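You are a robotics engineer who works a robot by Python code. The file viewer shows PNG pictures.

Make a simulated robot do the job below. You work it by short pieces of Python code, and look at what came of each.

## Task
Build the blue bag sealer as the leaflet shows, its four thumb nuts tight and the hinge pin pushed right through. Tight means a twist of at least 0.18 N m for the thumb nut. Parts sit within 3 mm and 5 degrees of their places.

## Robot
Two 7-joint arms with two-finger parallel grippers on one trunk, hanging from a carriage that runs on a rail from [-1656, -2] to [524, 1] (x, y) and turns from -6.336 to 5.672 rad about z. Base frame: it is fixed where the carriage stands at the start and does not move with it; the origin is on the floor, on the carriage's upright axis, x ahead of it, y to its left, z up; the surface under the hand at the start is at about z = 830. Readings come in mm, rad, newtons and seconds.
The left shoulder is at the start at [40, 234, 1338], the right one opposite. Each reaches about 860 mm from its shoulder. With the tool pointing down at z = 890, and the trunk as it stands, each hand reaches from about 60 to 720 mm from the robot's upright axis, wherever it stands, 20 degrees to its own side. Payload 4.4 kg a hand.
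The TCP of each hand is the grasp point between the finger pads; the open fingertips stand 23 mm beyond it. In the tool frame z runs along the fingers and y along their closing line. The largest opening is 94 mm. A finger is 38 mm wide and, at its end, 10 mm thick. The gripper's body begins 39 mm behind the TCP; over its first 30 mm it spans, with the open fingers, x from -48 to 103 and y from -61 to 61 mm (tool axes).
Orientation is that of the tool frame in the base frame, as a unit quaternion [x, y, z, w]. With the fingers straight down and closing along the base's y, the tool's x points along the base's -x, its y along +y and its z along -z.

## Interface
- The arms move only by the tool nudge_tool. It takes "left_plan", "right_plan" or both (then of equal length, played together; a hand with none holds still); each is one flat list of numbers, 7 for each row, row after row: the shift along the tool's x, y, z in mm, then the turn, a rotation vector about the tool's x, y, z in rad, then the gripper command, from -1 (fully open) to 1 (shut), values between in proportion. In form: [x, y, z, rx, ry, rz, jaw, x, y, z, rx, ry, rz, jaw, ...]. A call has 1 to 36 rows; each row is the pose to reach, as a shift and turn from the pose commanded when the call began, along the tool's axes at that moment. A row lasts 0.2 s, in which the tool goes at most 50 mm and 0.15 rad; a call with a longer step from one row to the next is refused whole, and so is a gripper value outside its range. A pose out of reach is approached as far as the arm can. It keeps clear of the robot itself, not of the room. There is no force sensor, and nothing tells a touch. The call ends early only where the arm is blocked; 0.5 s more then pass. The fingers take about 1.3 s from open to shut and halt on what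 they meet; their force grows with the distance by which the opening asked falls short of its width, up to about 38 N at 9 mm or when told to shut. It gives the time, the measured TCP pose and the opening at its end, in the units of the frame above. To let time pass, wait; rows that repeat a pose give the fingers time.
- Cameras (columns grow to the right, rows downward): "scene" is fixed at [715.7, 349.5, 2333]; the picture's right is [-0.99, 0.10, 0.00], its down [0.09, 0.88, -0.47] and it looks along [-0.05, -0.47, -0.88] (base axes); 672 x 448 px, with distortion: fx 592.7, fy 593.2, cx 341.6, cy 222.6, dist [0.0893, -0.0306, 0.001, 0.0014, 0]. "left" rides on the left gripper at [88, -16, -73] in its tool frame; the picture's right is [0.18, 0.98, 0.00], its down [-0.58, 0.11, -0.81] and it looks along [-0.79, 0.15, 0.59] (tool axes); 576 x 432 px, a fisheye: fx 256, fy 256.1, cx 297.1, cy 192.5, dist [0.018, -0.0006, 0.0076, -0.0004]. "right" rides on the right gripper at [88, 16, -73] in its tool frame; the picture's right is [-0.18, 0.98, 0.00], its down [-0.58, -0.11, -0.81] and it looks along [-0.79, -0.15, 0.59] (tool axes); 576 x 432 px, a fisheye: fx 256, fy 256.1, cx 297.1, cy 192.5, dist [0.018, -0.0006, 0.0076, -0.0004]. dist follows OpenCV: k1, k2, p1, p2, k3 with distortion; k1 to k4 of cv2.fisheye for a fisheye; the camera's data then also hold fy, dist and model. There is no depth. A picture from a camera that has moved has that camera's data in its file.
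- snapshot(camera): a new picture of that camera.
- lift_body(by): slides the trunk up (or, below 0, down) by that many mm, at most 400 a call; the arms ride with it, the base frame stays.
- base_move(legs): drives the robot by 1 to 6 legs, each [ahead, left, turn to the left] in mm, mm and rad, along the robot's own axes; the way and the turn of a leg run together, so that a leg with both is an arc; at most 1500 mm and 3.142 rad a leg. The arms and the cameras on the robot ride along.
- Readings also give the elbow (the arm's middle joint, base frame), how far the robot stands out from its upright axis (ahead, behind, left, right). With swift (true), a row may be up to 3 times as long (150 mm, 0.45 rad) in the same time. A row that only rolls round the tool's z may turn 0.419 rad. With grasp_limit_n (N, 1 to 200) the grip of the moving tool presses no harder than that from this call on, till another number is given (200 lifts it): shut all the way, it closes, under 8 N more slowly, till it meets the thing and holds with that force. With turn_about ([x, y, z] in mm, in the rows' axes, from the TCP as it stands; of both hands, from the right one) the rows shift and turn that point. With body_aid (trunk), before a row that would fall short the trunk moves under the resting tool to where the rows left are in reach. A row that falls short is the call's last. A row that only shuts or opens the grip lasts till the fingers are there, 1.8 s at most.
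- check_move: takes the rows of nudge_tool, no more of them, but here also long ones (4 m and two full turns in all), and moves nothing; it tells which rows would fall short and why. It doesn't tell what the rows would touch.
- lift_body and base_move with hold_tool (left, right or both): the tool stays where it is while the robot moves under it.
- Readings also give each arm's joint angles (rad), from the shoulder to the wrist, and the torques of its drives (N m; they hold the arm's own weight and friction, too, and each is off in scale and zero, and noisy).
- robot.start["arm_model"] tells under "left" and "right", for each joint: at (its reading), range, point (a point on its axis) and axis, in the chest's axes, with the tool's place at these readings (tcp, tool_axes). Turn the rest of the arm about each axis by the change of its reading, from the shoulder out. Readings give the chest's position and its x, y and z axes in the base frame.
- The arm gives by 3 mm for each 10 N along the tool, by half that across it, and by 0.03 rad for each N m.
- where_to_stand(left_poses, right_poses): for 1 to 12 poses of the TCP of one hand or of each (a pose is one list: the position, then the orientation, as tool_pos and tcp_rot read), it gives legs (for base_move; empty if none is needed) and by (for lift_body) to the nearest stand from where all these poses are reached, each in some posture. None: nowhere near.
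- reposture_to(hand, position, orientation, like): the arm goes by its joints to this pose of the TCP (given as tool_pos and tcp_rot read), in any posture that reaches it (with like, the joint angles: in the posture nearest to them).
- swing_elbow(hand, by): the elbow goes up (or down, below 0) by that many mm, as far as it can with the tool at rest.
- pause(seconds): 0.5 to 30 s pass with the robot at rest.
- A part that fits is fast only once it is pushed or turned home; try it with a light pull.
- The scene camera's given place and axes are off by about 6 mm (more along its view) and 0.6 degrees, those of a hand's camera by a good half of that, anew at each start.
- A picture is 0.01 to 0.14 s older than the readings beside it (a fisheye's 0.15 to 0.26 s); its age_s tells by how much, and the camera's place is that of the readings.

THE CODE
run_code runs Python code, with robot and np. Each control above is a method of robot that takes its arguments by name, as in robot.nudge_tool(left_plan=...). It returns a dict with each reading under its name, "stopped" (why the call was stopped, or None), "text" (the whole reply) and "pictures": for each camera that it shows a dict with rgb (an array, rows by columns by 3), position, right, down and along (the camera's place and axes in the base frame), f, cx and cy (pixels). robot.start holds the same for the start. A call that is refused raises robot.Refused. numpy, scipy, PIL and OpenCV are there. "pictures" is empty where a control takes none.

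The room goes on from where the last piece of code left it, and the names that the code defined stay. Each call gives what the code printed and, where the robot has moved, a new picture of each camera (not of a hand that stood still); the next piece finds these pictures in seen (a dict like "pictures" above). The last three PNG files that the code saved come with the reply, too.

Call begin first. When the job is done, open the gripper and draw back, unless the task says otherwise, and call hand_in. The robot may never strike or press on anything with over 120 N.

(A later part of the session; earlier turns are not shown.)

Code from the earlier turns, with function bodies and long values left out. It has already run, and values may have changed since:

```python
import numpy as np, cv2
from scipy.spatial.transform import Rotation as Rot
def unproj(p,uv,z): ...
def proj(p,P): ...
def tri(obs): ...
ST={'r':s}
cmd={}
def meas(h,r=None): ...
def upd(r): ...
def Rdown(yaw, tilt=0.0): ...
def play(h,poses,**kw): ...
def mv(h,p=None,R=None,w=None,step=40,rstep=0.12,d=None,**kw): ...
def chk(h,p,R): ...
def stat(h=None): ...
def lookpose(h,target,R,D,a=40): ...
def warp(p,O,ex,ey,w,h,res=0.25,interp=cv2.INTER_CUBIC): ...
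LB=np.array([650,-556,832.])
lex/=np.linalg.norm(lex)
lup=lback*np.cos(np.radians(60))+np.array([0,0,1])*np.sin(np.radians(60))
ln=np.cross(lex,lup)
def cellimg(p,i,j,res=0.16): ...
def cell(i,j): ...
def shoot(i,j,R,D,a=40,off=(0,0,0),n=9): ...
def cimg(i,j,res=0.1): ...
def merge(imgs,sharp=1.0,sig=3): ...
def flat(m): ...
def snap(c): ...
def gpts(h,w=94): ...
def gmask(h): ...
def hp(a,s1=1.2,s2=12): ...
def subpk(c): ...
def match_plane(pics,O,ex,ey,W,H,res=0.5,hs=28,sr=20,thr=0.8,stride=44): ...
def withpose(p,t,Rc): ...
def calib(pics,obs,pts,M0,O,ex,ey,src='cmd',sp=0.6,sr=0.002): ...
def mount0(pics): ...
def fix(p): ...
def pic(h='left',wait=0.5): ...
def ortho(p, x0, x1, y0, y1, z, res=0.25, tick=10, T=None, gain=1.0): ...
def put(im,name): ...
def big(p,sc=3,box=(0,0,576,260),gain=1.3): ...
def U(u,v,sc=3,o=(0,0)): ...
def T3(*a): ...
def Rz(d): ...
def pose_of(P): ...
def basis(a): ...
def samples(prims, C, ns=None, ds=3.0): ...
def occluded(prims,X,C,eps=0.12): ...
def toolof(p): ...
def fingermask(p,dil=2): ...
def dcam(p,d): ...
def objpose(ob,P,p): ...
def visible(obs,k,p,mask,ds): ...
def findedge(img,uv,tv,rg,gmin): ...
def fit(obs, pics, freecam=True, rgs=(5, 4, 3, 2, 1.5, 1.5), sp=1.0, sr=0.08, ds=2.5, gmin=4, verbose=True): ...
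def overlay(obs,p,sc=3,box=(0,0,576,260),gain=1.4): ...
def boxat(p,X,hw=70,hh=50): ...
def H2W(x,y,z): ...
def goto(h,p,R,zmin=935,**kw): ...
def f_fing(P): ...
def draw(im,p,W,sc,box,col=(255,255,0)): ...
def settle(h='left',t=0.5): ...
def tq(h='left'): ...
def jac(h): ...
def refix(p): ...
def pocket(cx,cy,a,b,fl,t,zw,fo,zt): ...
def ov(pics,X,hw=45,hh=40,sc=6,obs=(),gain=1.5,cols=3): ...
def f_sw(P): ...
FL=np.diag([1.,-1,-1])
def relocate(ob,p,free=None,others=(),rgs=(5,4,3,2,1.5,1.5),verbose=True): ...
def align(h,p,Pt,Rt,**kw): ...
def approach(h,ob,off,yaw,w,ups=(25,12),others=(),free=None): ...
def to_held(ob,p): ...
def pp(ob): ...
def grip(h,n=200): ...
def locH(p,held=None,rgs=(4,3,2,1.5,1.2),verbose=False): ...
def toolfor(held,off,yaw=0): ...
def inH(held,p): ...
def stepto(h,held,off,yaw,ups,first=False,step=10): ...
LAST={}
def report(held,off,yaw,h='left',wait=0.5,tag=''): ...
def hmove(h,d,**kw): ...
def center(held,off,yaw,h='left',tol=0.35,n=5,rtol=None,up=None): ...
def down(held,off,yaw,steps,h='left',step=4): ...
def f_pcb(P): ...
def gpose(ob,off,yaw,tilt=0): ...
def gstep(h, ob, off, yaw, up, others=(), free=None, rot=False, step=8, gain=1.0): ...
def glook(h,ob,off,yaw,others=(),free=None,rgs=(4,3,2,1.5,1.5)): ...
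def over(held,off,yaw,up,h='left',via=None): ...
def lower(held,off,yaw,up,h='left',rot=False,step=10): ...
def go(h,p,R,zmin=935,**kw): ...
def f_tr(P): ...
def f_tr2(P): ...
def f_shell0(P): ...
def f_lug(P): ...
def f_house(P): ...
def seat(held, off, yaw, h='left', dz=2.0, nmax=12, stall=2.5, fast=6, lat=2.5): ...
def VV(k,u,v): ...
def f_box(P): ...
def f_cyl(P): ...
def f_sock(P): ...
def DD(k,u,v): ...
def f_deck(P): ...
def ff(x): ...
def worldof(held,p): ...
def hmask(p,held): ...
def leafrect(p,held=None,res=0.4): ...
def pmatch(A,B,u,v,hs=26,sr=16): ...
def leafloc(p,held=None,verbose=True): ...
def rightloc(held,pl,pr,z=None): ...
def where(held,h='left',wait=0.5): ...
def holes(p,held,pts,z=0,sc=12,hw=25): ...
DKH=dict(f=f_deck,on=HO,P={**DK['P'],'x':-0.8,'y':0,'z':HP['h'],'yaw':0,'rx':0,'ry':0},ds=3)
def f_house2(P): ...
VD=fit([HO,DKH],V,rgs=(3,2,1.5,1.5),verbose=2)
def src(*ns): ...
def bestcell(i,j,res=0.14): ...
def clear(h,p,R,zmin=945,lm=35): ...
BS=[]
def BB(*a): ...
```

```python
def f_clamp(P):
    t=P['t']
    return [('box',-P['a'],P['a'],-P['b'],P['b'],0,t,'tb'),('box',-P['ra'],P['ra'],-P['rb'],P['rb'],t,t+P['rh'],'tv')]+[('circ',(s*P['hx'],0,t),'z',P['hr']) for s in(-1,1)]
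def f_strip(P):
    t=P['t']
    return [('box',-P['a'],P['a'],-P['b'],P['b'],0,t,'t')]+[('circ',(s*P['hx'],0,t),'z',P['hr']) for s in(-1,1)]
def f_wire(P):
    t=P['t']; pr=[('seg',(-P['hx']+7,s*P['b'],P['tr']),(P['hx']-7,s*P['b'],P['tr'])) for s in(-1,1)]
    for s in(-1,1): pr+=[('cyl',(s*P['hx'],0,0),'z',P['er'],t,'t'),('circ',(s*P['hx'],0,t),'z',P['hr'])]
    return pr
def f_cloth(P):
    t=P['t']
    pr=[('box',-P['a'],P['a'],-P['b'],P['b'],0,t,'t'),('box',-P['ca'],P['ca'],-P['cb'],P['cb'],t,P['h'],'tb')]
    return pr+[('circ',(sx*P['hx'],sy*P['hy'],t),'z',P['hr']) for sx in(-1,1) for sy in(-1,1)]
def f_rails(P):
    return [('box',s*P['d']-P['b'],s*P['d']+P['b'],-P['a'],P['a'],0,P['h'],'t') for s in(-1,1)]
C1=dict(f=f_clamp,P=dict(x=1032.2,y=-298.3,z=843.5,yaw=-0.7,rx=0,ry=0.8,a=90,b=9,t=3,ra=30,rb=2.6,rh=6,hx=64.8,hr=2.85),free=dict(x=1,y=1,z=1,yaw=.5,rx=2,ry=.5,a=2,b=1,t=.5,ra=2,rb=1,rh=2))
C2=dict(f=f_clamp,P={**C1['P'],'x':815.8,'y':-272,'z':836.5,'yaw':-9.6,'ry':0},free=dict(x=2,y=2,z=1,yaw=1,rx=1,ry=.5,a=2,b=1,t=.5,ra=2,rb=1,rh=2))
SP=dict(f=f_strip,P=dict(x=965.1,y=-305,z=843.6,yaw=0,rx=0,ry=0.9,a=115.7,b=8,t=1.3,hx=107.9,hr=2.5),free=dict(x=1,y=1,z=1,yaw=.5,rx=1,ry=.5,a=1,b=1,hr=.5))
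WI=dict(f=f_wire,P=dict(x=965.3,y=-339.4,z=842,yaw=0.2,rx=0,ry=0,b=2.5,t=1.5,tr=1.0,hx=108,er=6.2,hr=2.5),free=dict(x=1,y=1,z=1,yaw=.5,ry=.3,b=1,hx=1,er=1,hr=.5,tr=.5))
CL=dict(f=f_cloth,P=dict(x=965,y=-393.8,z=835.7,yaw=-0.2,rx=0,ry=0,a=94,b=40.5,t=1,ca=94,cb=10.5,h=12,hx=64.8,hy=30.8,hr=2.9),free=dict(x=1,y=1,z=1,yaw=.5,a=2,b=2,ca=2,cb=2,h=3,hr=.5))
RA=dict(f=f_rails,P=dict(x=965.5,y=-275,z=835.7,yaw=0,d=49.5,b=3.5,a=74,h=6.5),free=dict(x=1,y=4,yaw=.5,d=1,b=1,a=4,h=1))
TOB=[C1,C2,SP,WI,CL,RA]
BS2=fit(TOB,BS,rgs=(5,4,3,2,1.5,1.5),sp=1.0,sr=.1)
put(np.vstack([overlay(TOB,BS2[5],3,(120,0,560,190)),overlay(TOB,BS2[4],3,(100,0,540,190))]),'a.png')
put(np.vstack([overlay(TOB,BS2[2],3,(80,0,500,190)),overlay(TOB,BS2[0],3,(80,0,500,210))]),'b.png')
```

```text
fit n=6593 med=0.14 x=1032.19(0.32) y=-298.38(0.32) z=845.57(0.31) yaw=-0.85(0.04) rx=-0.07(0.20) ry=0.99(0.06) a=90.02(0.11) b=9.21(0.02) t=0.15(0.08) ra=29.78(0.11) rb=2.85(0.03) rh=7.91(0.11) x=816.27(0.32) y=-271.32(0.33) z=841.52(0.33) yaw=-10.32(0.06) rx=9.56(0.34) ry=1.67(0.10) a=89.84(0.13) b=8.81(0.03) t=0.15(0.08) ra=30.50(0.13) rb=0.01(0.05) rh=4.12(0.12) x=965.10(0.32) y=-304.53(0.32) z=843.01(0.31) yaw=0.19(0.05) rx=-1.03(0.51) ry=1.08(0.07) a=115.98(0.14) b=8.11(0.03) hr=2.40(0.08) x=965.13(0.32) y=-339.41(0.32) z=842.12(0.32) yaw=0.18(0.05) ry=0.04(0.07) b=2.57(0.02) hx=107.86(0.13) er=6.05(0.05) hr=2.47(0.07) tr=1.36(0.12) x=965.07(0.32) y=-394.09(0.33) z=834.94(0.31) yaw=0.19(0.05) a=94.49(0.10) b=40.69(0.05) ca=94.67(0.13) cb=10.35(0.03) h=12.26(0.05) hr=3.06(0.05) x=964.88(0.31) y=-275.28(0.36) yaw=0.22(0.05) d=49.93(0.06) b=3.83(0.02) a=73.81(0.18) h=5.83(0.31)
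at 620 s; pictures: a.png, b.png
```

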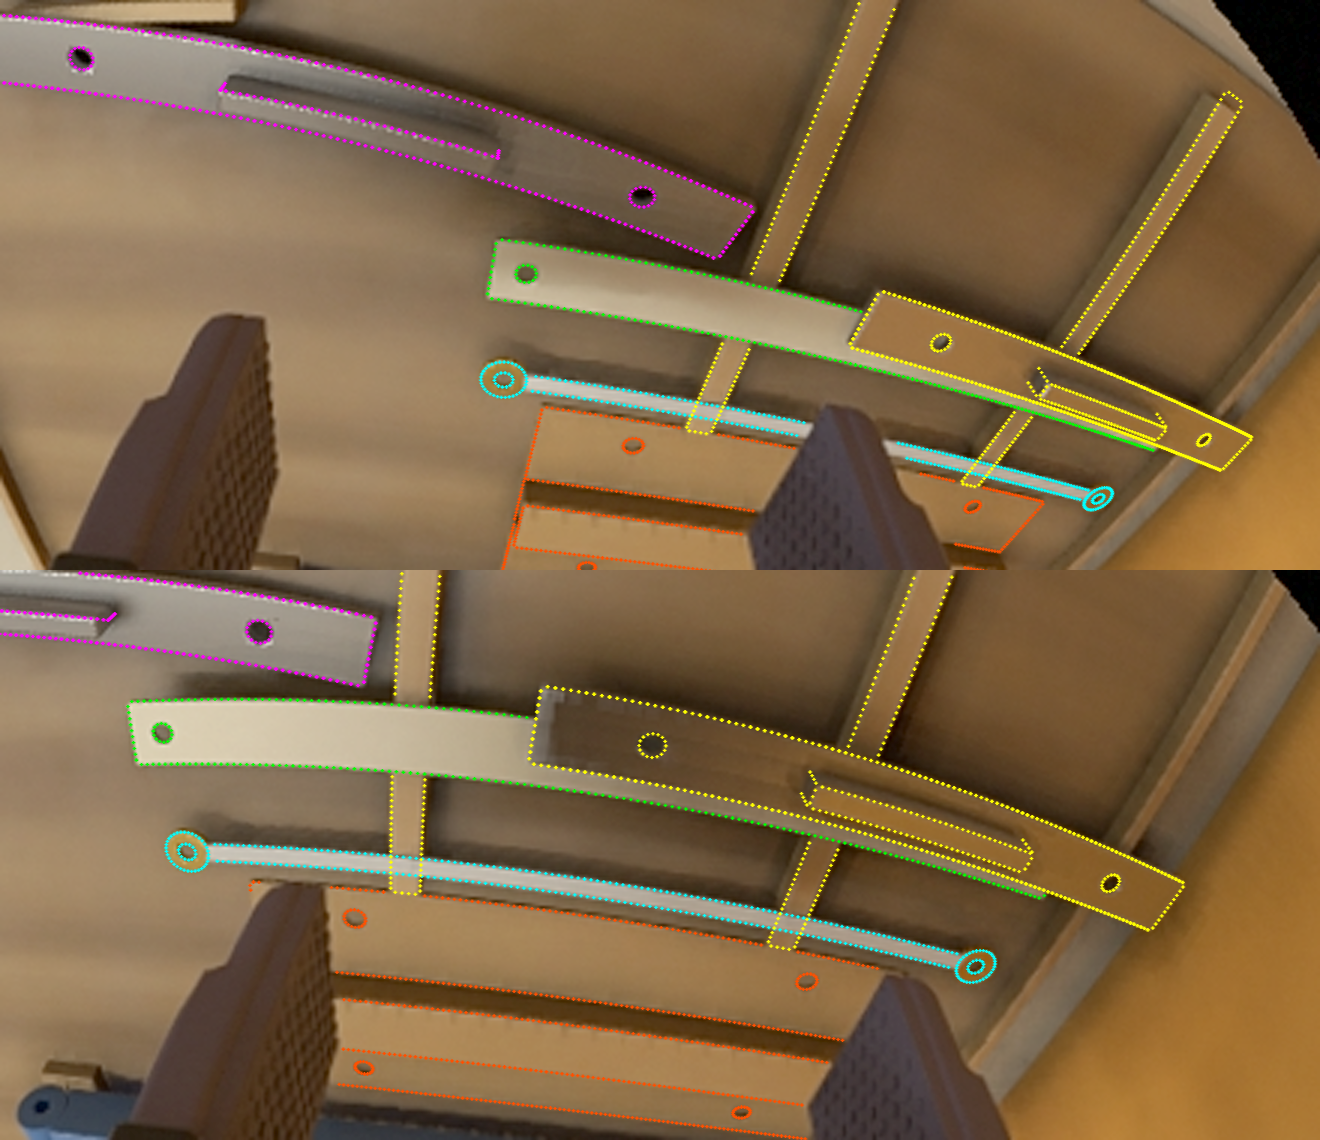

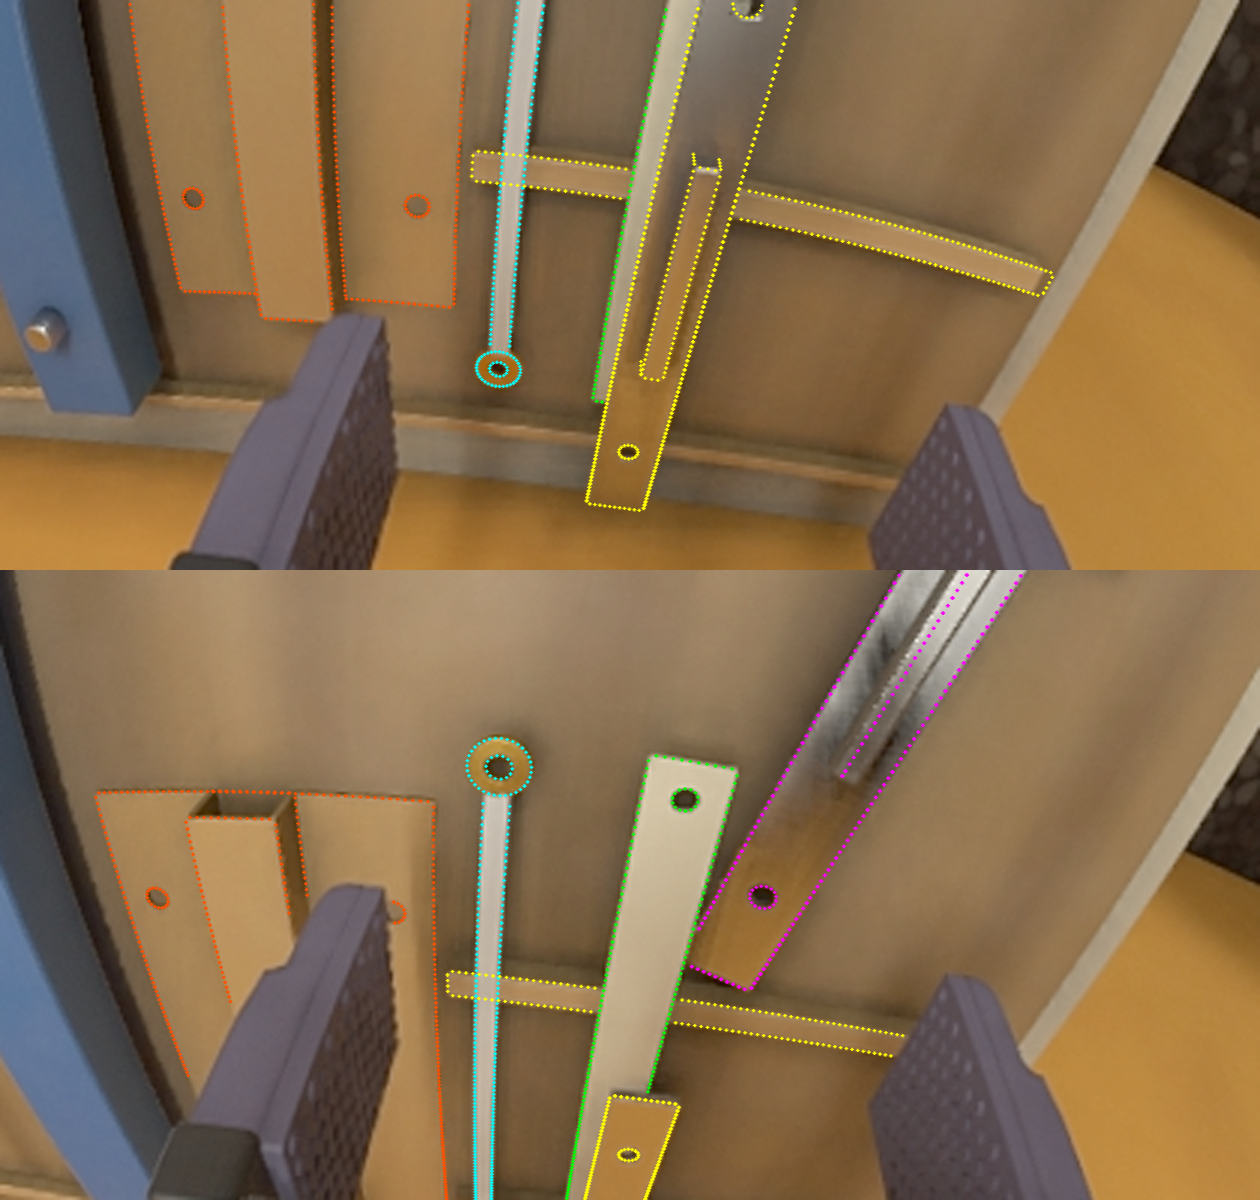

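```python
def f_clamp(P):
    t=P['t']
    return [('box',-P['a'],P['a'],-P['b'],P['b'],0,t,'t'),('box',-P['ra'],P['ra'],-P['rb'],P['rb'],t,t+P['rh'],'t')]+[('circ',(s*P['hx'],0,t),'z',P['hr']) for s in(-1,1)]
C1['f']=C2['f']=f_clamp
C1['P'].update(t=2.5,z=843.5,rh=7.6,b=9.1,a=90,ra=30,rb=2.85); C1['free']=dict(x=1,y=1,z=1,yaw=.5,rx=2,ry=.5,rh=1,b=.3)
C2['P'].update(t=2.5,z=839,rh=7.6,b=9.1,a=90,ra=30,rb=2.85); C2['free']=dict(x=1,y=1,z=1,yaw=.5,rx=5,ry=.5)
BS2=fit(TOB,BS2,rgs=(3,2,1.5,1.5),sp=1.0,sr=.1)
def fixed(*obs): return [{**o,'free':{}} for o in obs]
def ghost(*obs): return [{**o,'free':{},'use':False} for o in obs]
def camloc(h,statics,ghosts=(),wait=0.5,rgs=(4,3,2,1.5,1.2),sp=2.,sr=.12,verbose=False):
    p=pic(h,wait); q=fit(fixed(*statics)+ghost(*ghosts),[p],freecam=True,rgs=rgs,sp=sp,sr=sr,verbose=verbose)[0]; LAST[h]=q; return q
def terr(h,P,R):
    t,Rt=toolof(LAST[h]); e=FL@R.T@(t-P); rr=np.degrees(Rot.from_matrix(Rt@R.T).as_rotvec())
    print('tool err (x,y,up)',e,'rot',rr,'vis-meas',t-meas(h)[0],'meas-cmd',meas(h)[0]-cmd[h][0]); return e
def tstep(h,P,R,up,statics,ghosts=(),rot=False,step=8,**kw):
    t,Rt=toolof(LAST[h]); r=mv(h,cmd[h][0]+P-R[:,2]*up-t,(R@Rt.T@cmd[h][1]) if rot else None,step=step); assert not r['stopped']
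    camloc(h,statics,ghosts,**kw); return terr(h,P,R)
C1['tilted']=True
PG,RG=gpose(C1,(-4,0,2.5+1.5+23),0); print(PG)
go('left',PG+[0,0,50],RG,zmin=875); mv('left',w=24)
STAT=[C1,SP,WI,CL,RA]
camloc('left',STAT); terr('left',PG,RG)
tstep('left',PG,RG,25,STAT,rot=True); tstep('left',PG,RG,12,STAT)
put(overlay(STAT,LAST['left'],3,(120,0,480,230)),'a.png')
```

```text
fit n=5472 med=0.13 x=1032.13(0.30) y=-298.37(0.32) z=843.24(0.31) yaw=-0.85(0.05) rx=-0.20(0.23) ry=0.98(0.06) rh=7.99(0.11) b=9.20(0.02) x=816.24(0.30) y=-270.84(0.32) z=839.10(0.32) yaw=-10.33(0.07) rx=13.53(0.28) ry=1.65(0.11) x=965.16(0.31) y=-304.52(0.31) z=843.03(0.30) yaw=0.18(0.05) rx=-1.30(0.51) ry=1.11(0.07) a=115.96(0.14) b=8.11(0.03) hr=2.39(0.08) x=965.18(0.31) y=-339.40(0.31) z=842.08(0.32) yaw=0.17(0.05) ry=0.04(0.07) b=2.57(0.02) hx=107.83(0.12) er=6.05(0.05) hr=2.47(0.07) tr=1.41(0.12) x=965.08(0.31) y=-394.08(0.32) z=834.93(0.31) yaw=0.19(0.05) a=94.48(0.10) b=40.68(0.05) ca=94.65(0.13) cb=10.35(0.03) h=12.27(0.05) hr=3.06(0.05) x=964.87(0.30) y=-275.22(0.35) yaw=0.22(0.05) d=49.90(0.05) b=3.83(0.02) a=73.85(0.18) h=5.91(0.31)
[1028.6  -298.22  870.3 ]
tool err (x,y,up) [ 0.46  2.74 47.89] rot [ 0.29  0.27 -0.03] vis-meas [ 0.72 -0.41 -1.  ] meas-cmd [-0.4  -2.18 -1.1 ]
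tool err (x,y,up) [ 1.07  0.24 25.24] rot [ 0.27 -0.2  -0.02] vis-meas [ 0.76 -0.17 -0.94] meas-cmd [-1.51 -2.64 -0.9 ]
tool err (x,y,up) [-0.5   0.08 12.22] rot [ 0.27 -0.2  -0.  ] vis-meas [-0.29 -0.78 -0.99] meas-cmd [ 0.05 -2.12 -0.64]
at 628 s; pictures: scene, left, a.png
```

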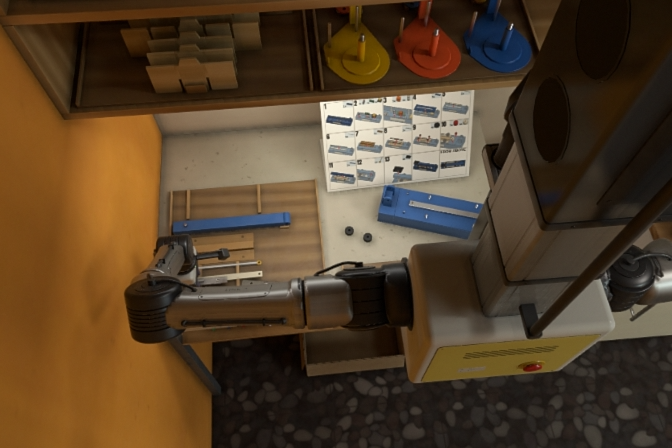

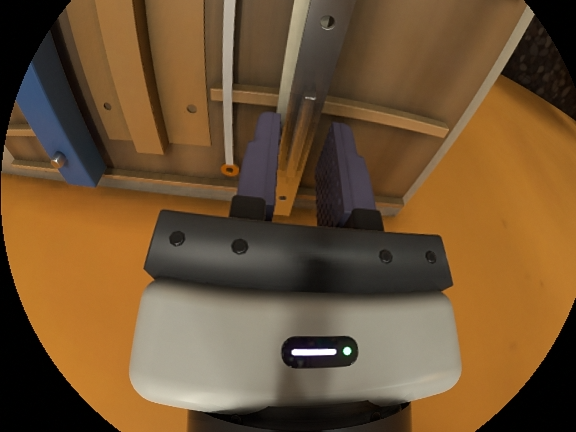

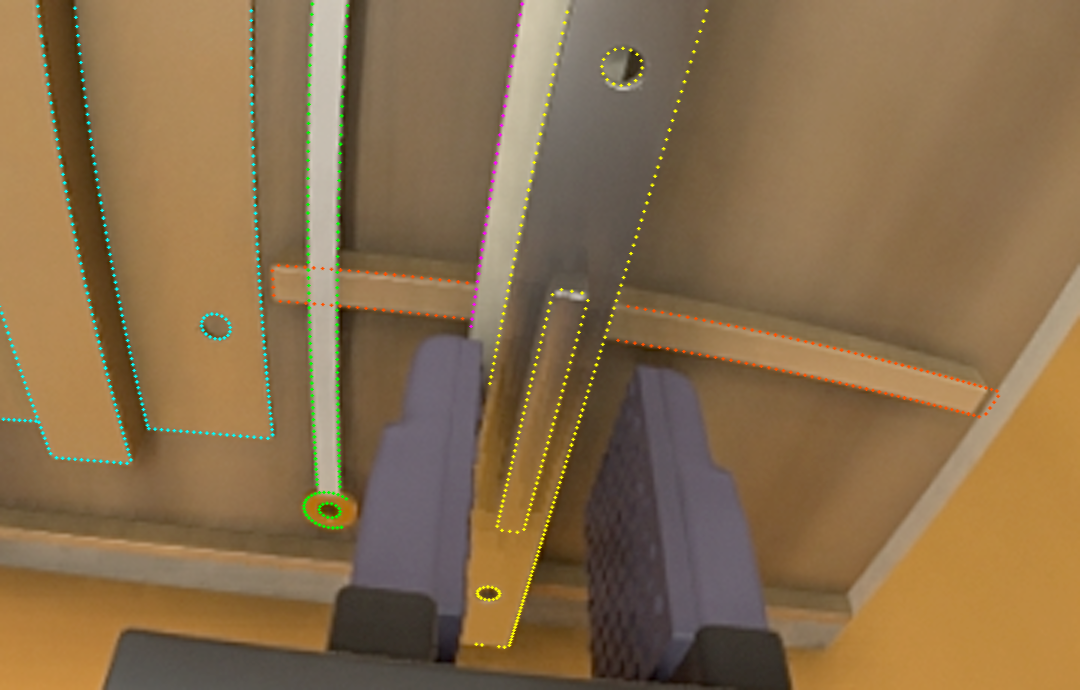

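```python
tstep('left',PG,RG,5,STAT,step=5)
mv('left',d=[0,0,-4.6],step=4); camloc('left',STAT); terr('left',PG,RG)
p0=LAST['left']; HC1=to_held(C1,p0); print(pp(HC1))
grip('left',200)
p1=camloc('left',[WI,CL,RA],[C1,SP])
mv('left',d=[0,0,8],step=3); p2=pic('left')
mv('left',d=[0,0,22],step=8); p3=pic('left'); print(ST['r']['left_width'])
put(np.hstack([big(p,2.5,(200,0,380,230)) for p in (p1,p2,p3)]),'a.png')
```

```text
tool err (x,y,up) [0.65 0.18 5.53] rot [ 0.25 -0.22 -0.02] vis-meas [-0.06 -1.28 -0.36] meas-cmd [-0.82 -1.79 -0.73]
tool err (x,y,up) [ 0.25 -0.77  1.17] rot [ 0.24 -0.2  -0.01] vis-meas [-0.02 -0.64  0.07] meas-cmd [-0.52 -1.49 -0.93]
{'x': -4.15, 'y': 0.89, 'z': -28.18, 'yaw': -179.99, 'rx': -0.24, 'ry': 0.2}
width 5.4
5.4
at 635 s; pictures: scene, left, a.png
```

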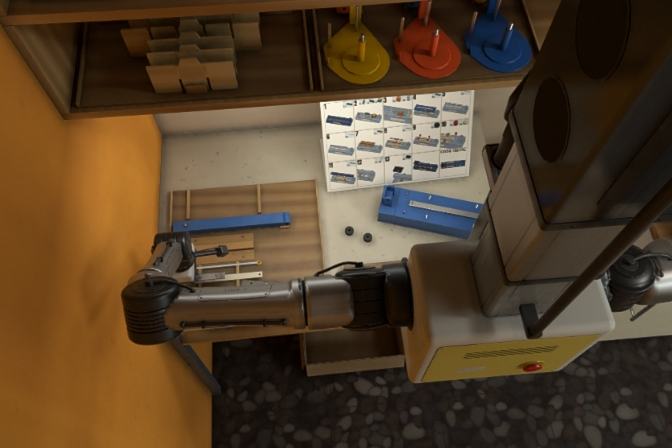

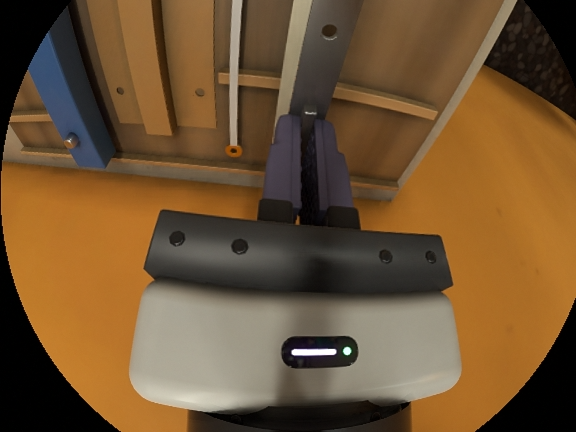

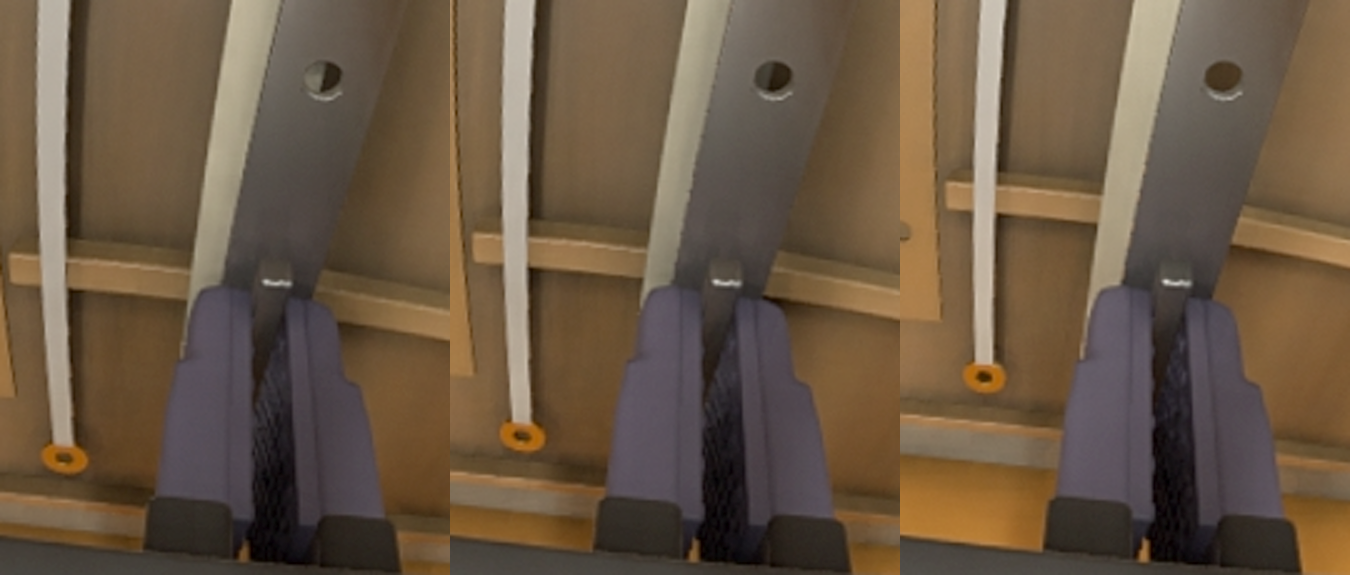

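```python
HC1['P']['y']=0
relocate(HC1,p3,dict(x=.5,y=1,z=.3,yaw=.3,rx=.3,ry=.1),rgs=(3,2,1.5))
def toolat(held,o,R):
    oh,Rh=pose_of(held['P']); F=R@Rh.T
    return np.array(o,float)-F@oh,F@FL
ZR=835.7+RA['P']['h']
PP,RP=toolat(HC1,(965,-238,ZR),Rz(0.2))
go('left',PP+[0,0,22],RP,zmin=860)
ST2=[WI,RA,CL]
camloc('left',ST2,[HC1,SP]); terr('left',PP,RP)
tstep('left',PP,RP,8,ST2,[HC1,SP],rot=True)
put(overlay([HC1]+ST2,LAST['left'],2.5,(60,0,520,230)),'a.png')
```

```text
fit n=59 med=0.15 x=-4.10(0.15) y=-0.09(0.14) z=-28.26(0.24) yaw=-179.94(0.14) rx=-0.29(0.29) ry=0.19(0.10)
tool err (x,y,up) [-1.51  2.75 22.12] rot [ 0.38  0.24 -0.29] vis-meas [-0.65 -0.4  -0.74] meas-cmd [ 2.09 -2.45  0.85]
tool err (x,y,up) [ 0.58 -0.43  7.18] rot [-0.17  0.34  0.17] vis-meas [ 0.01 -0.15 -0.97] meas-cmd [ 0.86 -2.27  0.27]
at 638 s; pictures: scene, left, a.png
```

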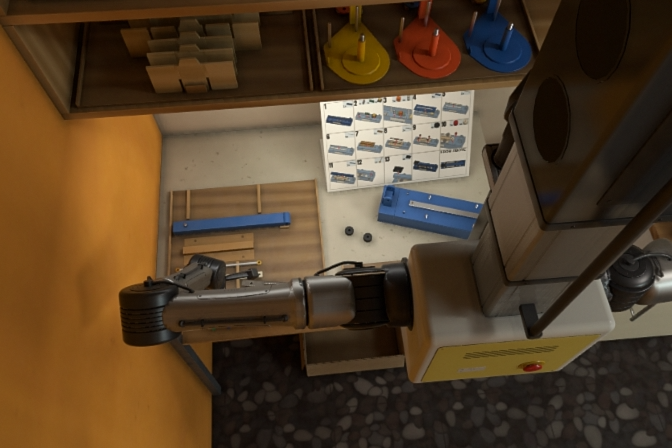

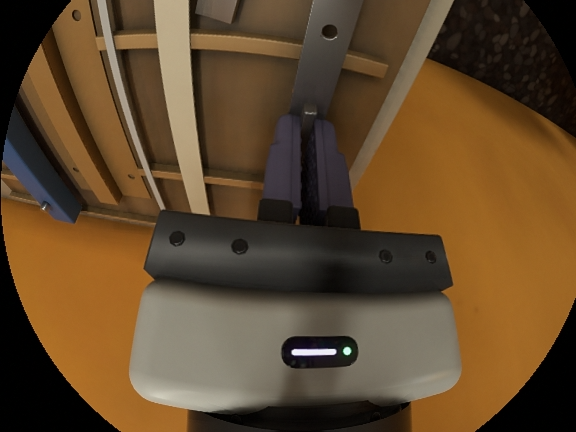

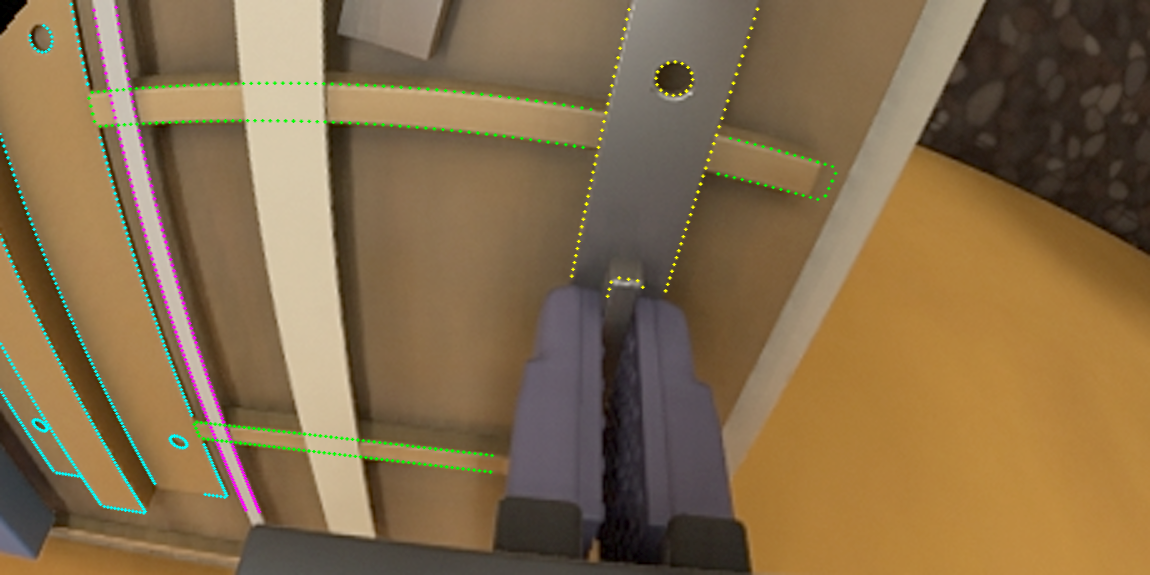

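```python
el=ST['r']['left_elbow']; print(el, unproj(seen['scene'],np.array([[120,315.]]),el[2]), unproj(seen['scene'],np.array([[120,315.]]),el[2]-50))
for dz in (4,2.2,1.2):
    mv('left',d=[0,0,-dz],step=3); camloc('left',ST2,[HC1,SP]); terr('left',PP,RP)
```

```text
[1002.2, -47.9, 1303.6] [[1074.26  -50.48 1303.6 ]] [[1091.67  -69.91 1253.6 ]]
tool err (x,y,up) [ 0.98 -0.23  3.15] rot [-0.16  0.33  0.19] vis-meas [-0.19  0.57 -0.41] meas-cmd [ 0.66 -3.17 -0.33]
tool err (x,y,up) [ 0.96 -0.25  0.85] rot [-0.18  0.3   0.18] vis-meas [ 0.35 -0.2  -0.1 ] meas-cmd [ 0.16 -2.37 -0.73]
tool err (x,y,up) [ 0.79 -0.15  0.57] rot [-0.19 -0.02  0.2 ] vis-meas [ 0.31 -0.2   0.02] meas-cmd [ 0.36 -2.47  0.07]
at 641 s; pictures: scene, left
```

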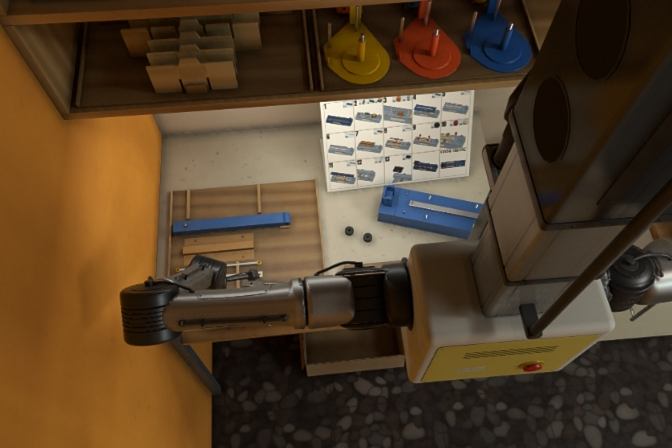

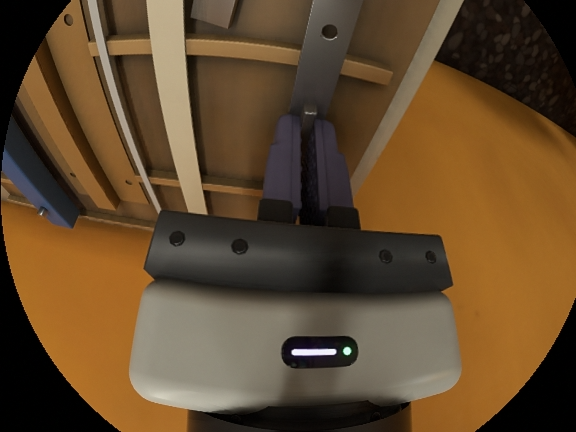

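```python
o,R=objpose(HC1,HC1['P'],LAST['left']); C1['P'].update(x=o[0],y=o[1],z=ZR+.5,yaw=0.4,rx=0,ry=0)
mv('left',w=30); upd(robot.pause(seconds=0.5)); mv('left',d=[0,0,45],step=15)
mv('left',w=60)
SP['P'].update(ry=0,rx=0,z=841.8)
CS=[]
for P,hd in [((1000,-305,910),0),((900,-305,905),0),((960,-330,905),-60)]:
    go('left',P,Rdown(hd),zmin=875); CS.append(pic('left'))
SP['free']=dict(x=2,y=2,z=1,yaw=1,rx=.2,ry=.3); C1['free']=dict(x=2,y=2,z=1,yaw=1,rx=.2,ry=.3)
CS2=fit([SP,C1]+fixed(WI,CL,RA),CS,rgs=(5,4,3,2,1.5,1.5),sp=1.5,sr=.12)
put(np.vstack([overlay([SP,C1,WI,CL,RA],p,2.5,(60,0,520,200)) for p in CS2[1:]]),'a.png')
```

```text
fit n=2334 med=0.12 x=965.17(0.13) y=-304.15(0.04) z=842.13(0.13) yaw=0.26(0.03) rx=-0.09(0.19) ry=0.08(0.07) x=964.66(0.18) y=-238.00(0.11) z=842.04(0.22) yaw=0.34(0.08) rx=0.06(0.17) ry=-0.11(0.11)
at 650 s; pictures: scene, left, a.png
```

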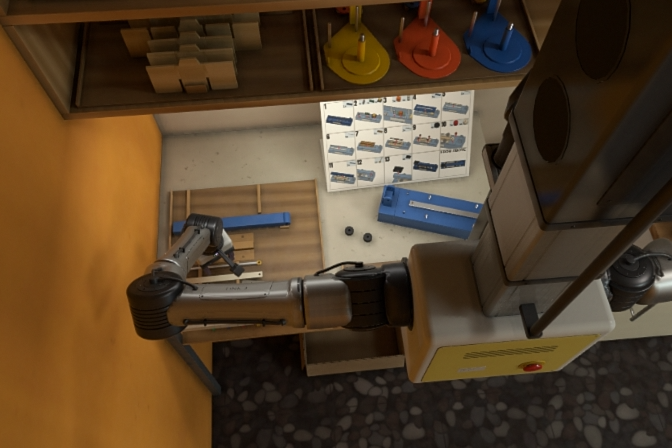

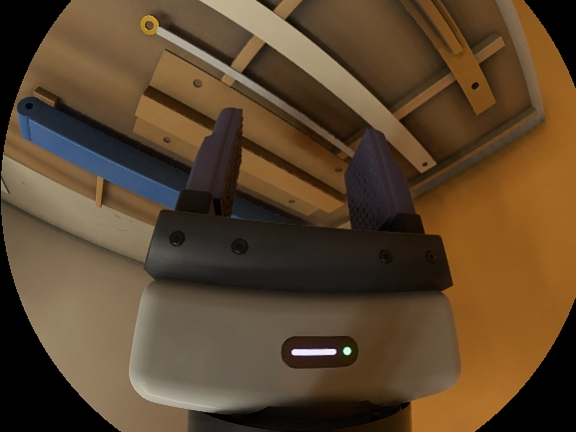

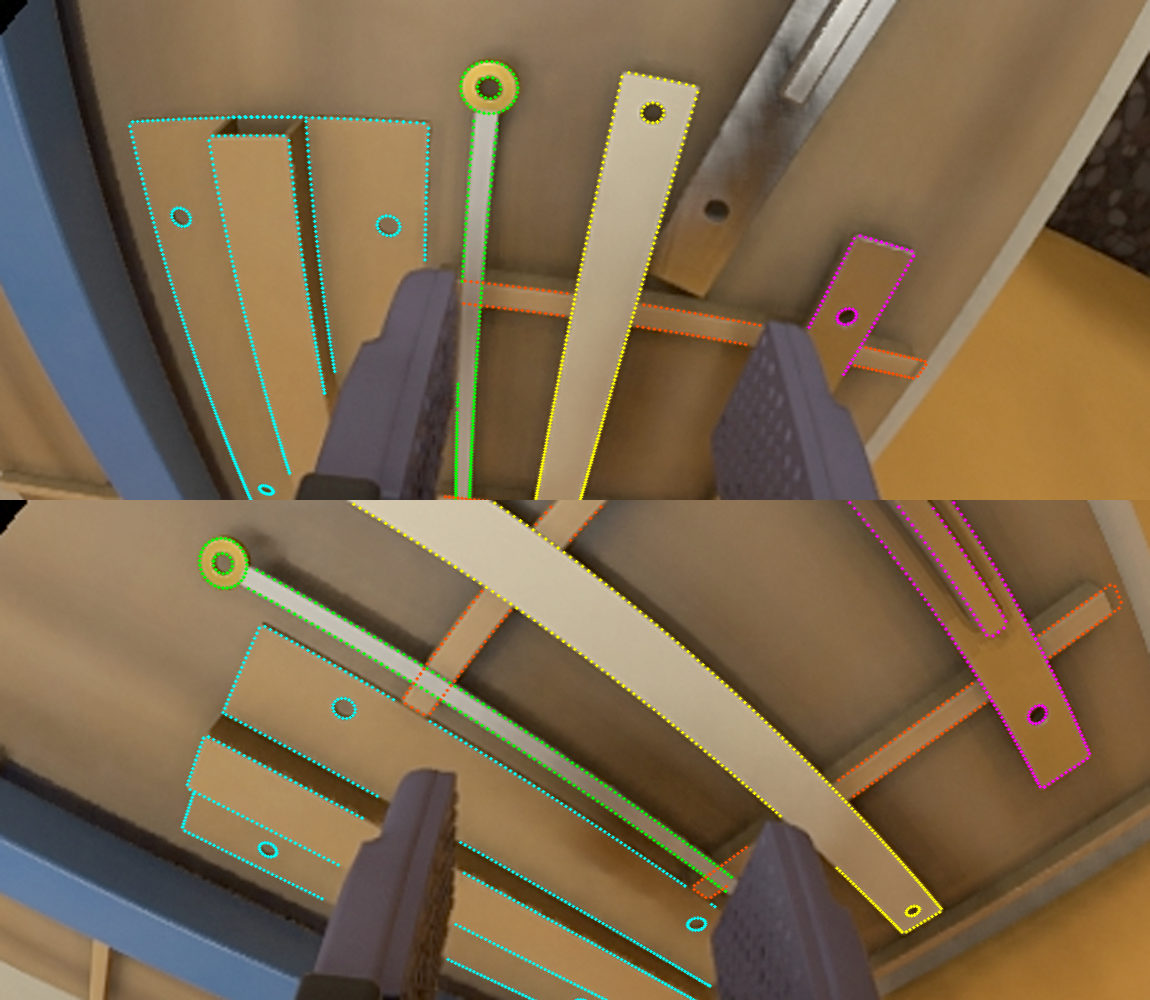

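```python
print(len(VD),[np.round(p['position']) for p in VD])
DKH['free']={}
def tiles(pics,X,hw=16,hh=16,sc=10,obs=(),gain=1.5,cols=4):
    ims=[]
    for p in pics:
        uv=proj(p,np.array([X]))[0]
        if not(30<uv[0]<546 and 0<uv[1]<250): continue
        ims.append(overlay(obs,p,sc,boxat(p,X,hw,hh),gain))
    while len(ims)%cols: ims.append(ims[0]*0)
    return np.vstack([np.hstack(ims[i:i+cols]) for i in range(0,len(ims),cols)])
put(np.vstack([tiles(VD,H2W(107.8,0,62)),tiles(VD,H2W(-107.8,0,62)),tiles(VD,H2W(125,31,55))]),'a.png')
```

```text
5 [array([ 465., -404., 1082.]), array([ 323., -383., 1100.]), array([ 442., -306., 1051.]), array([ 285., -378., 1083.]), array([ 273., -297., 1074.])]
at 650 s; pictures: a.png
```

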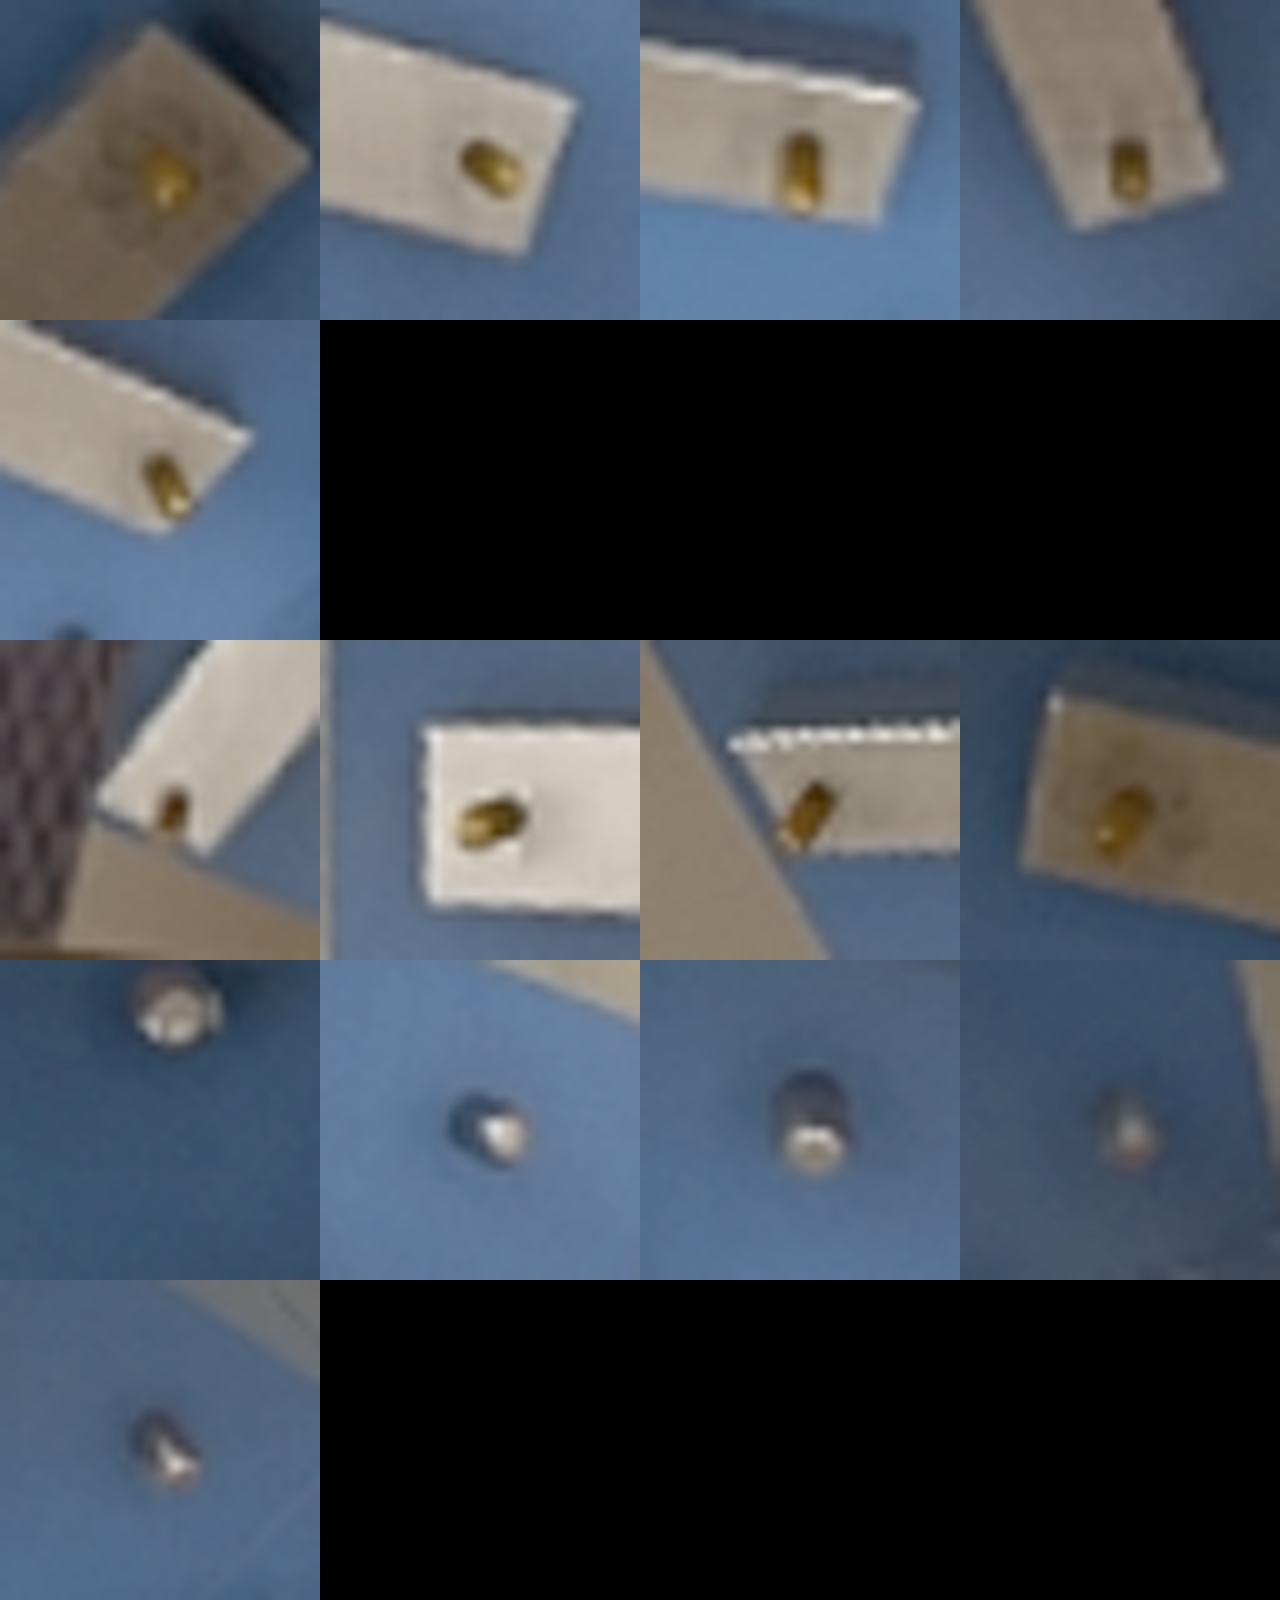

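```python
SP['P'].update(t=1.6,z=SP['P']['z']-0.3,rx=0,ry=0)
STAT=[SP,C1,WI,CL,RA]
PG,RG=gpose(SP,(-3,0,1.6-3.0+23),0); print(PG)
go('left',PG+[0,0,40],RG,zmin=870); mv('left',w=28)
camloc('left',STAT); terr('left',PG,RG)
tstep('left',PG,RG,18,STAT,rot=True); tstep('left',PG,RG,7,STAT,step=6)
put(overlay(STAT,LAST['left'],3,(120,0,480,230)),'a.png')
```

```text
[ 962.17 -304.16  863.43]
tool err (x,y,up) [-0.26  2.16 38.05] rot [0.42 0.36 0.12] vis-meas [-0.16 -0.83 -1.43] meas-cmd [ 0.43 -1.34 -0.53]
tool err (x,y,up) [-0.32  0.17 19.56] rot [ 0.05 -0.11 -0.17] vis-meas [-0.71  0.37 -1.11] meas-cmd [ 1.3  -2.7   0.72]
tool err (x,y,up) [-0.31  0.02  5.92] rot [ 0.04 -0.11 -0.17] vis-meas [-0.21  0.42 -1.15] meas-cmd [ 1.12 -2.77 -0.32]
at 657 s; pictures: scene, left, a.png
```

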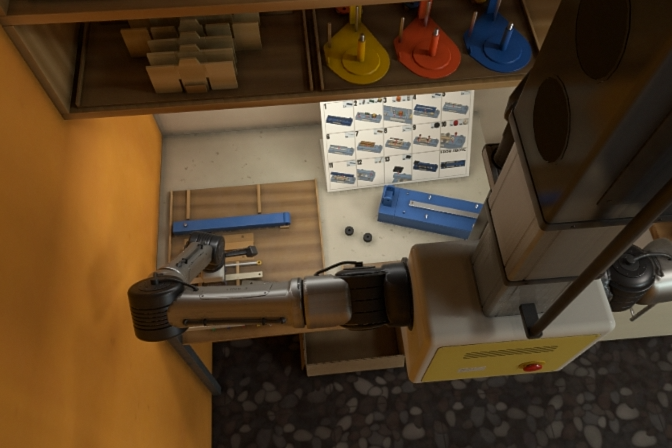

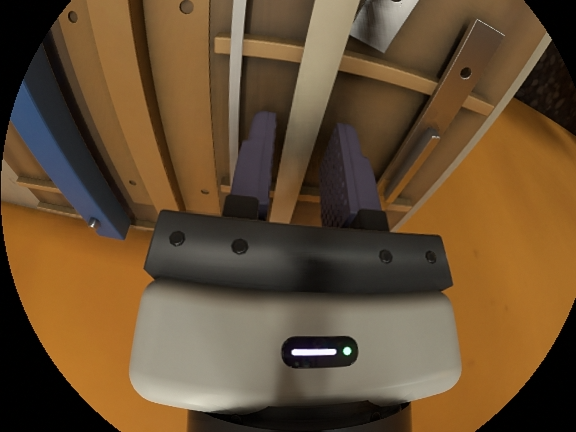

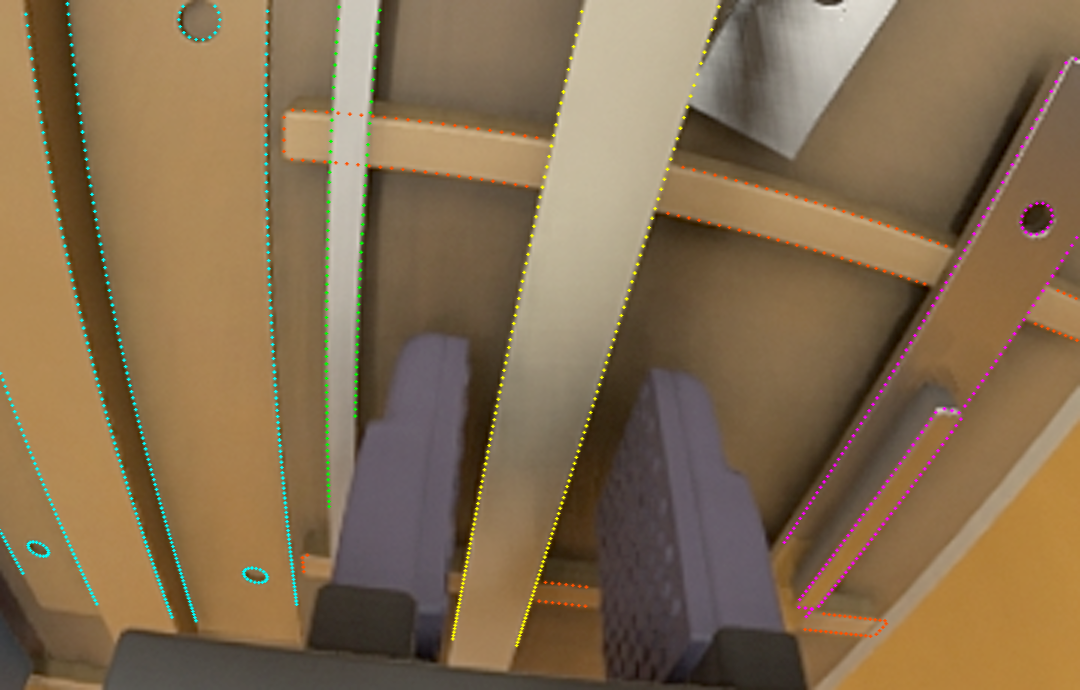

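```python
mv('left',d=[0,0,-6.0],step=4); camloc('left',STAT); terr('left',PG,RG)
p0=LAST['left']; HSP=to_held(SP,p0); print(pp(HSP))
grip('left',22)
p1=camloc('left',[C1,WI,CL,RA],[SP]); HSP=to_held(SP,p1); print(pp(HSP))
mv('left',d=[0,0,6],step=3); p2=pic('left')
mv('left',d=[0,0,24],step=8); p3=pic('left'); print(ST['r']['left_width'])
for p in (p1,p2,p3):
    X=dict(HSP,P=dict(HSP['P'])); relocate(X,p,dict(y=1,z=1,yaw=.5,rx=.5,ry=1),rgs=(3,2,1.5))
put(np.hstack([overlay([HSP],p,2.5,(200,0,380,230)) for p in (p1,p2,p3)]),'a.png')
```

```text
tool err (x,y,up) [ 0.49 -0.04  0.14] rot [ 0.03 -0.1  -0.16] vis-meas [ 0.28 -0.82 -0.23] meas-cmd [-0.18 -1.47 -1.02]
{'x': -3.45, 'y': 0.04, 'z': -21.75, 'yaw': -179.84, 'rx': -0.03, 'ry': 0.1}
width 14.9
{'x': -2.94, 'y': -0.6, 'z': -21.72, 'yaw': -179.81, 'rx': -0.03, 'ry': 0.1}
14.9
fit n=53 med=0.10 y=-0.11(0.16) z=-22.08(0.64) yaw=-179.94(0.17) rx=-0.05(0.50) ry=-0.09(0.64)
fit n=53 med=0.08 y=-0.09(0.16) z=-22.03(0.63) yaw=-179.95(0.17) rx=-0.05(0.50) ry=-0.14(0.64)
fit n=53 med=0.09 y=-0.07(0.16) z=-22.06(0.63) yaw=-179.98(0.17) rx=-0.05(0.50) ry=-0.06(0.64)
at 664 s; pictures: scene, left, a.png
```

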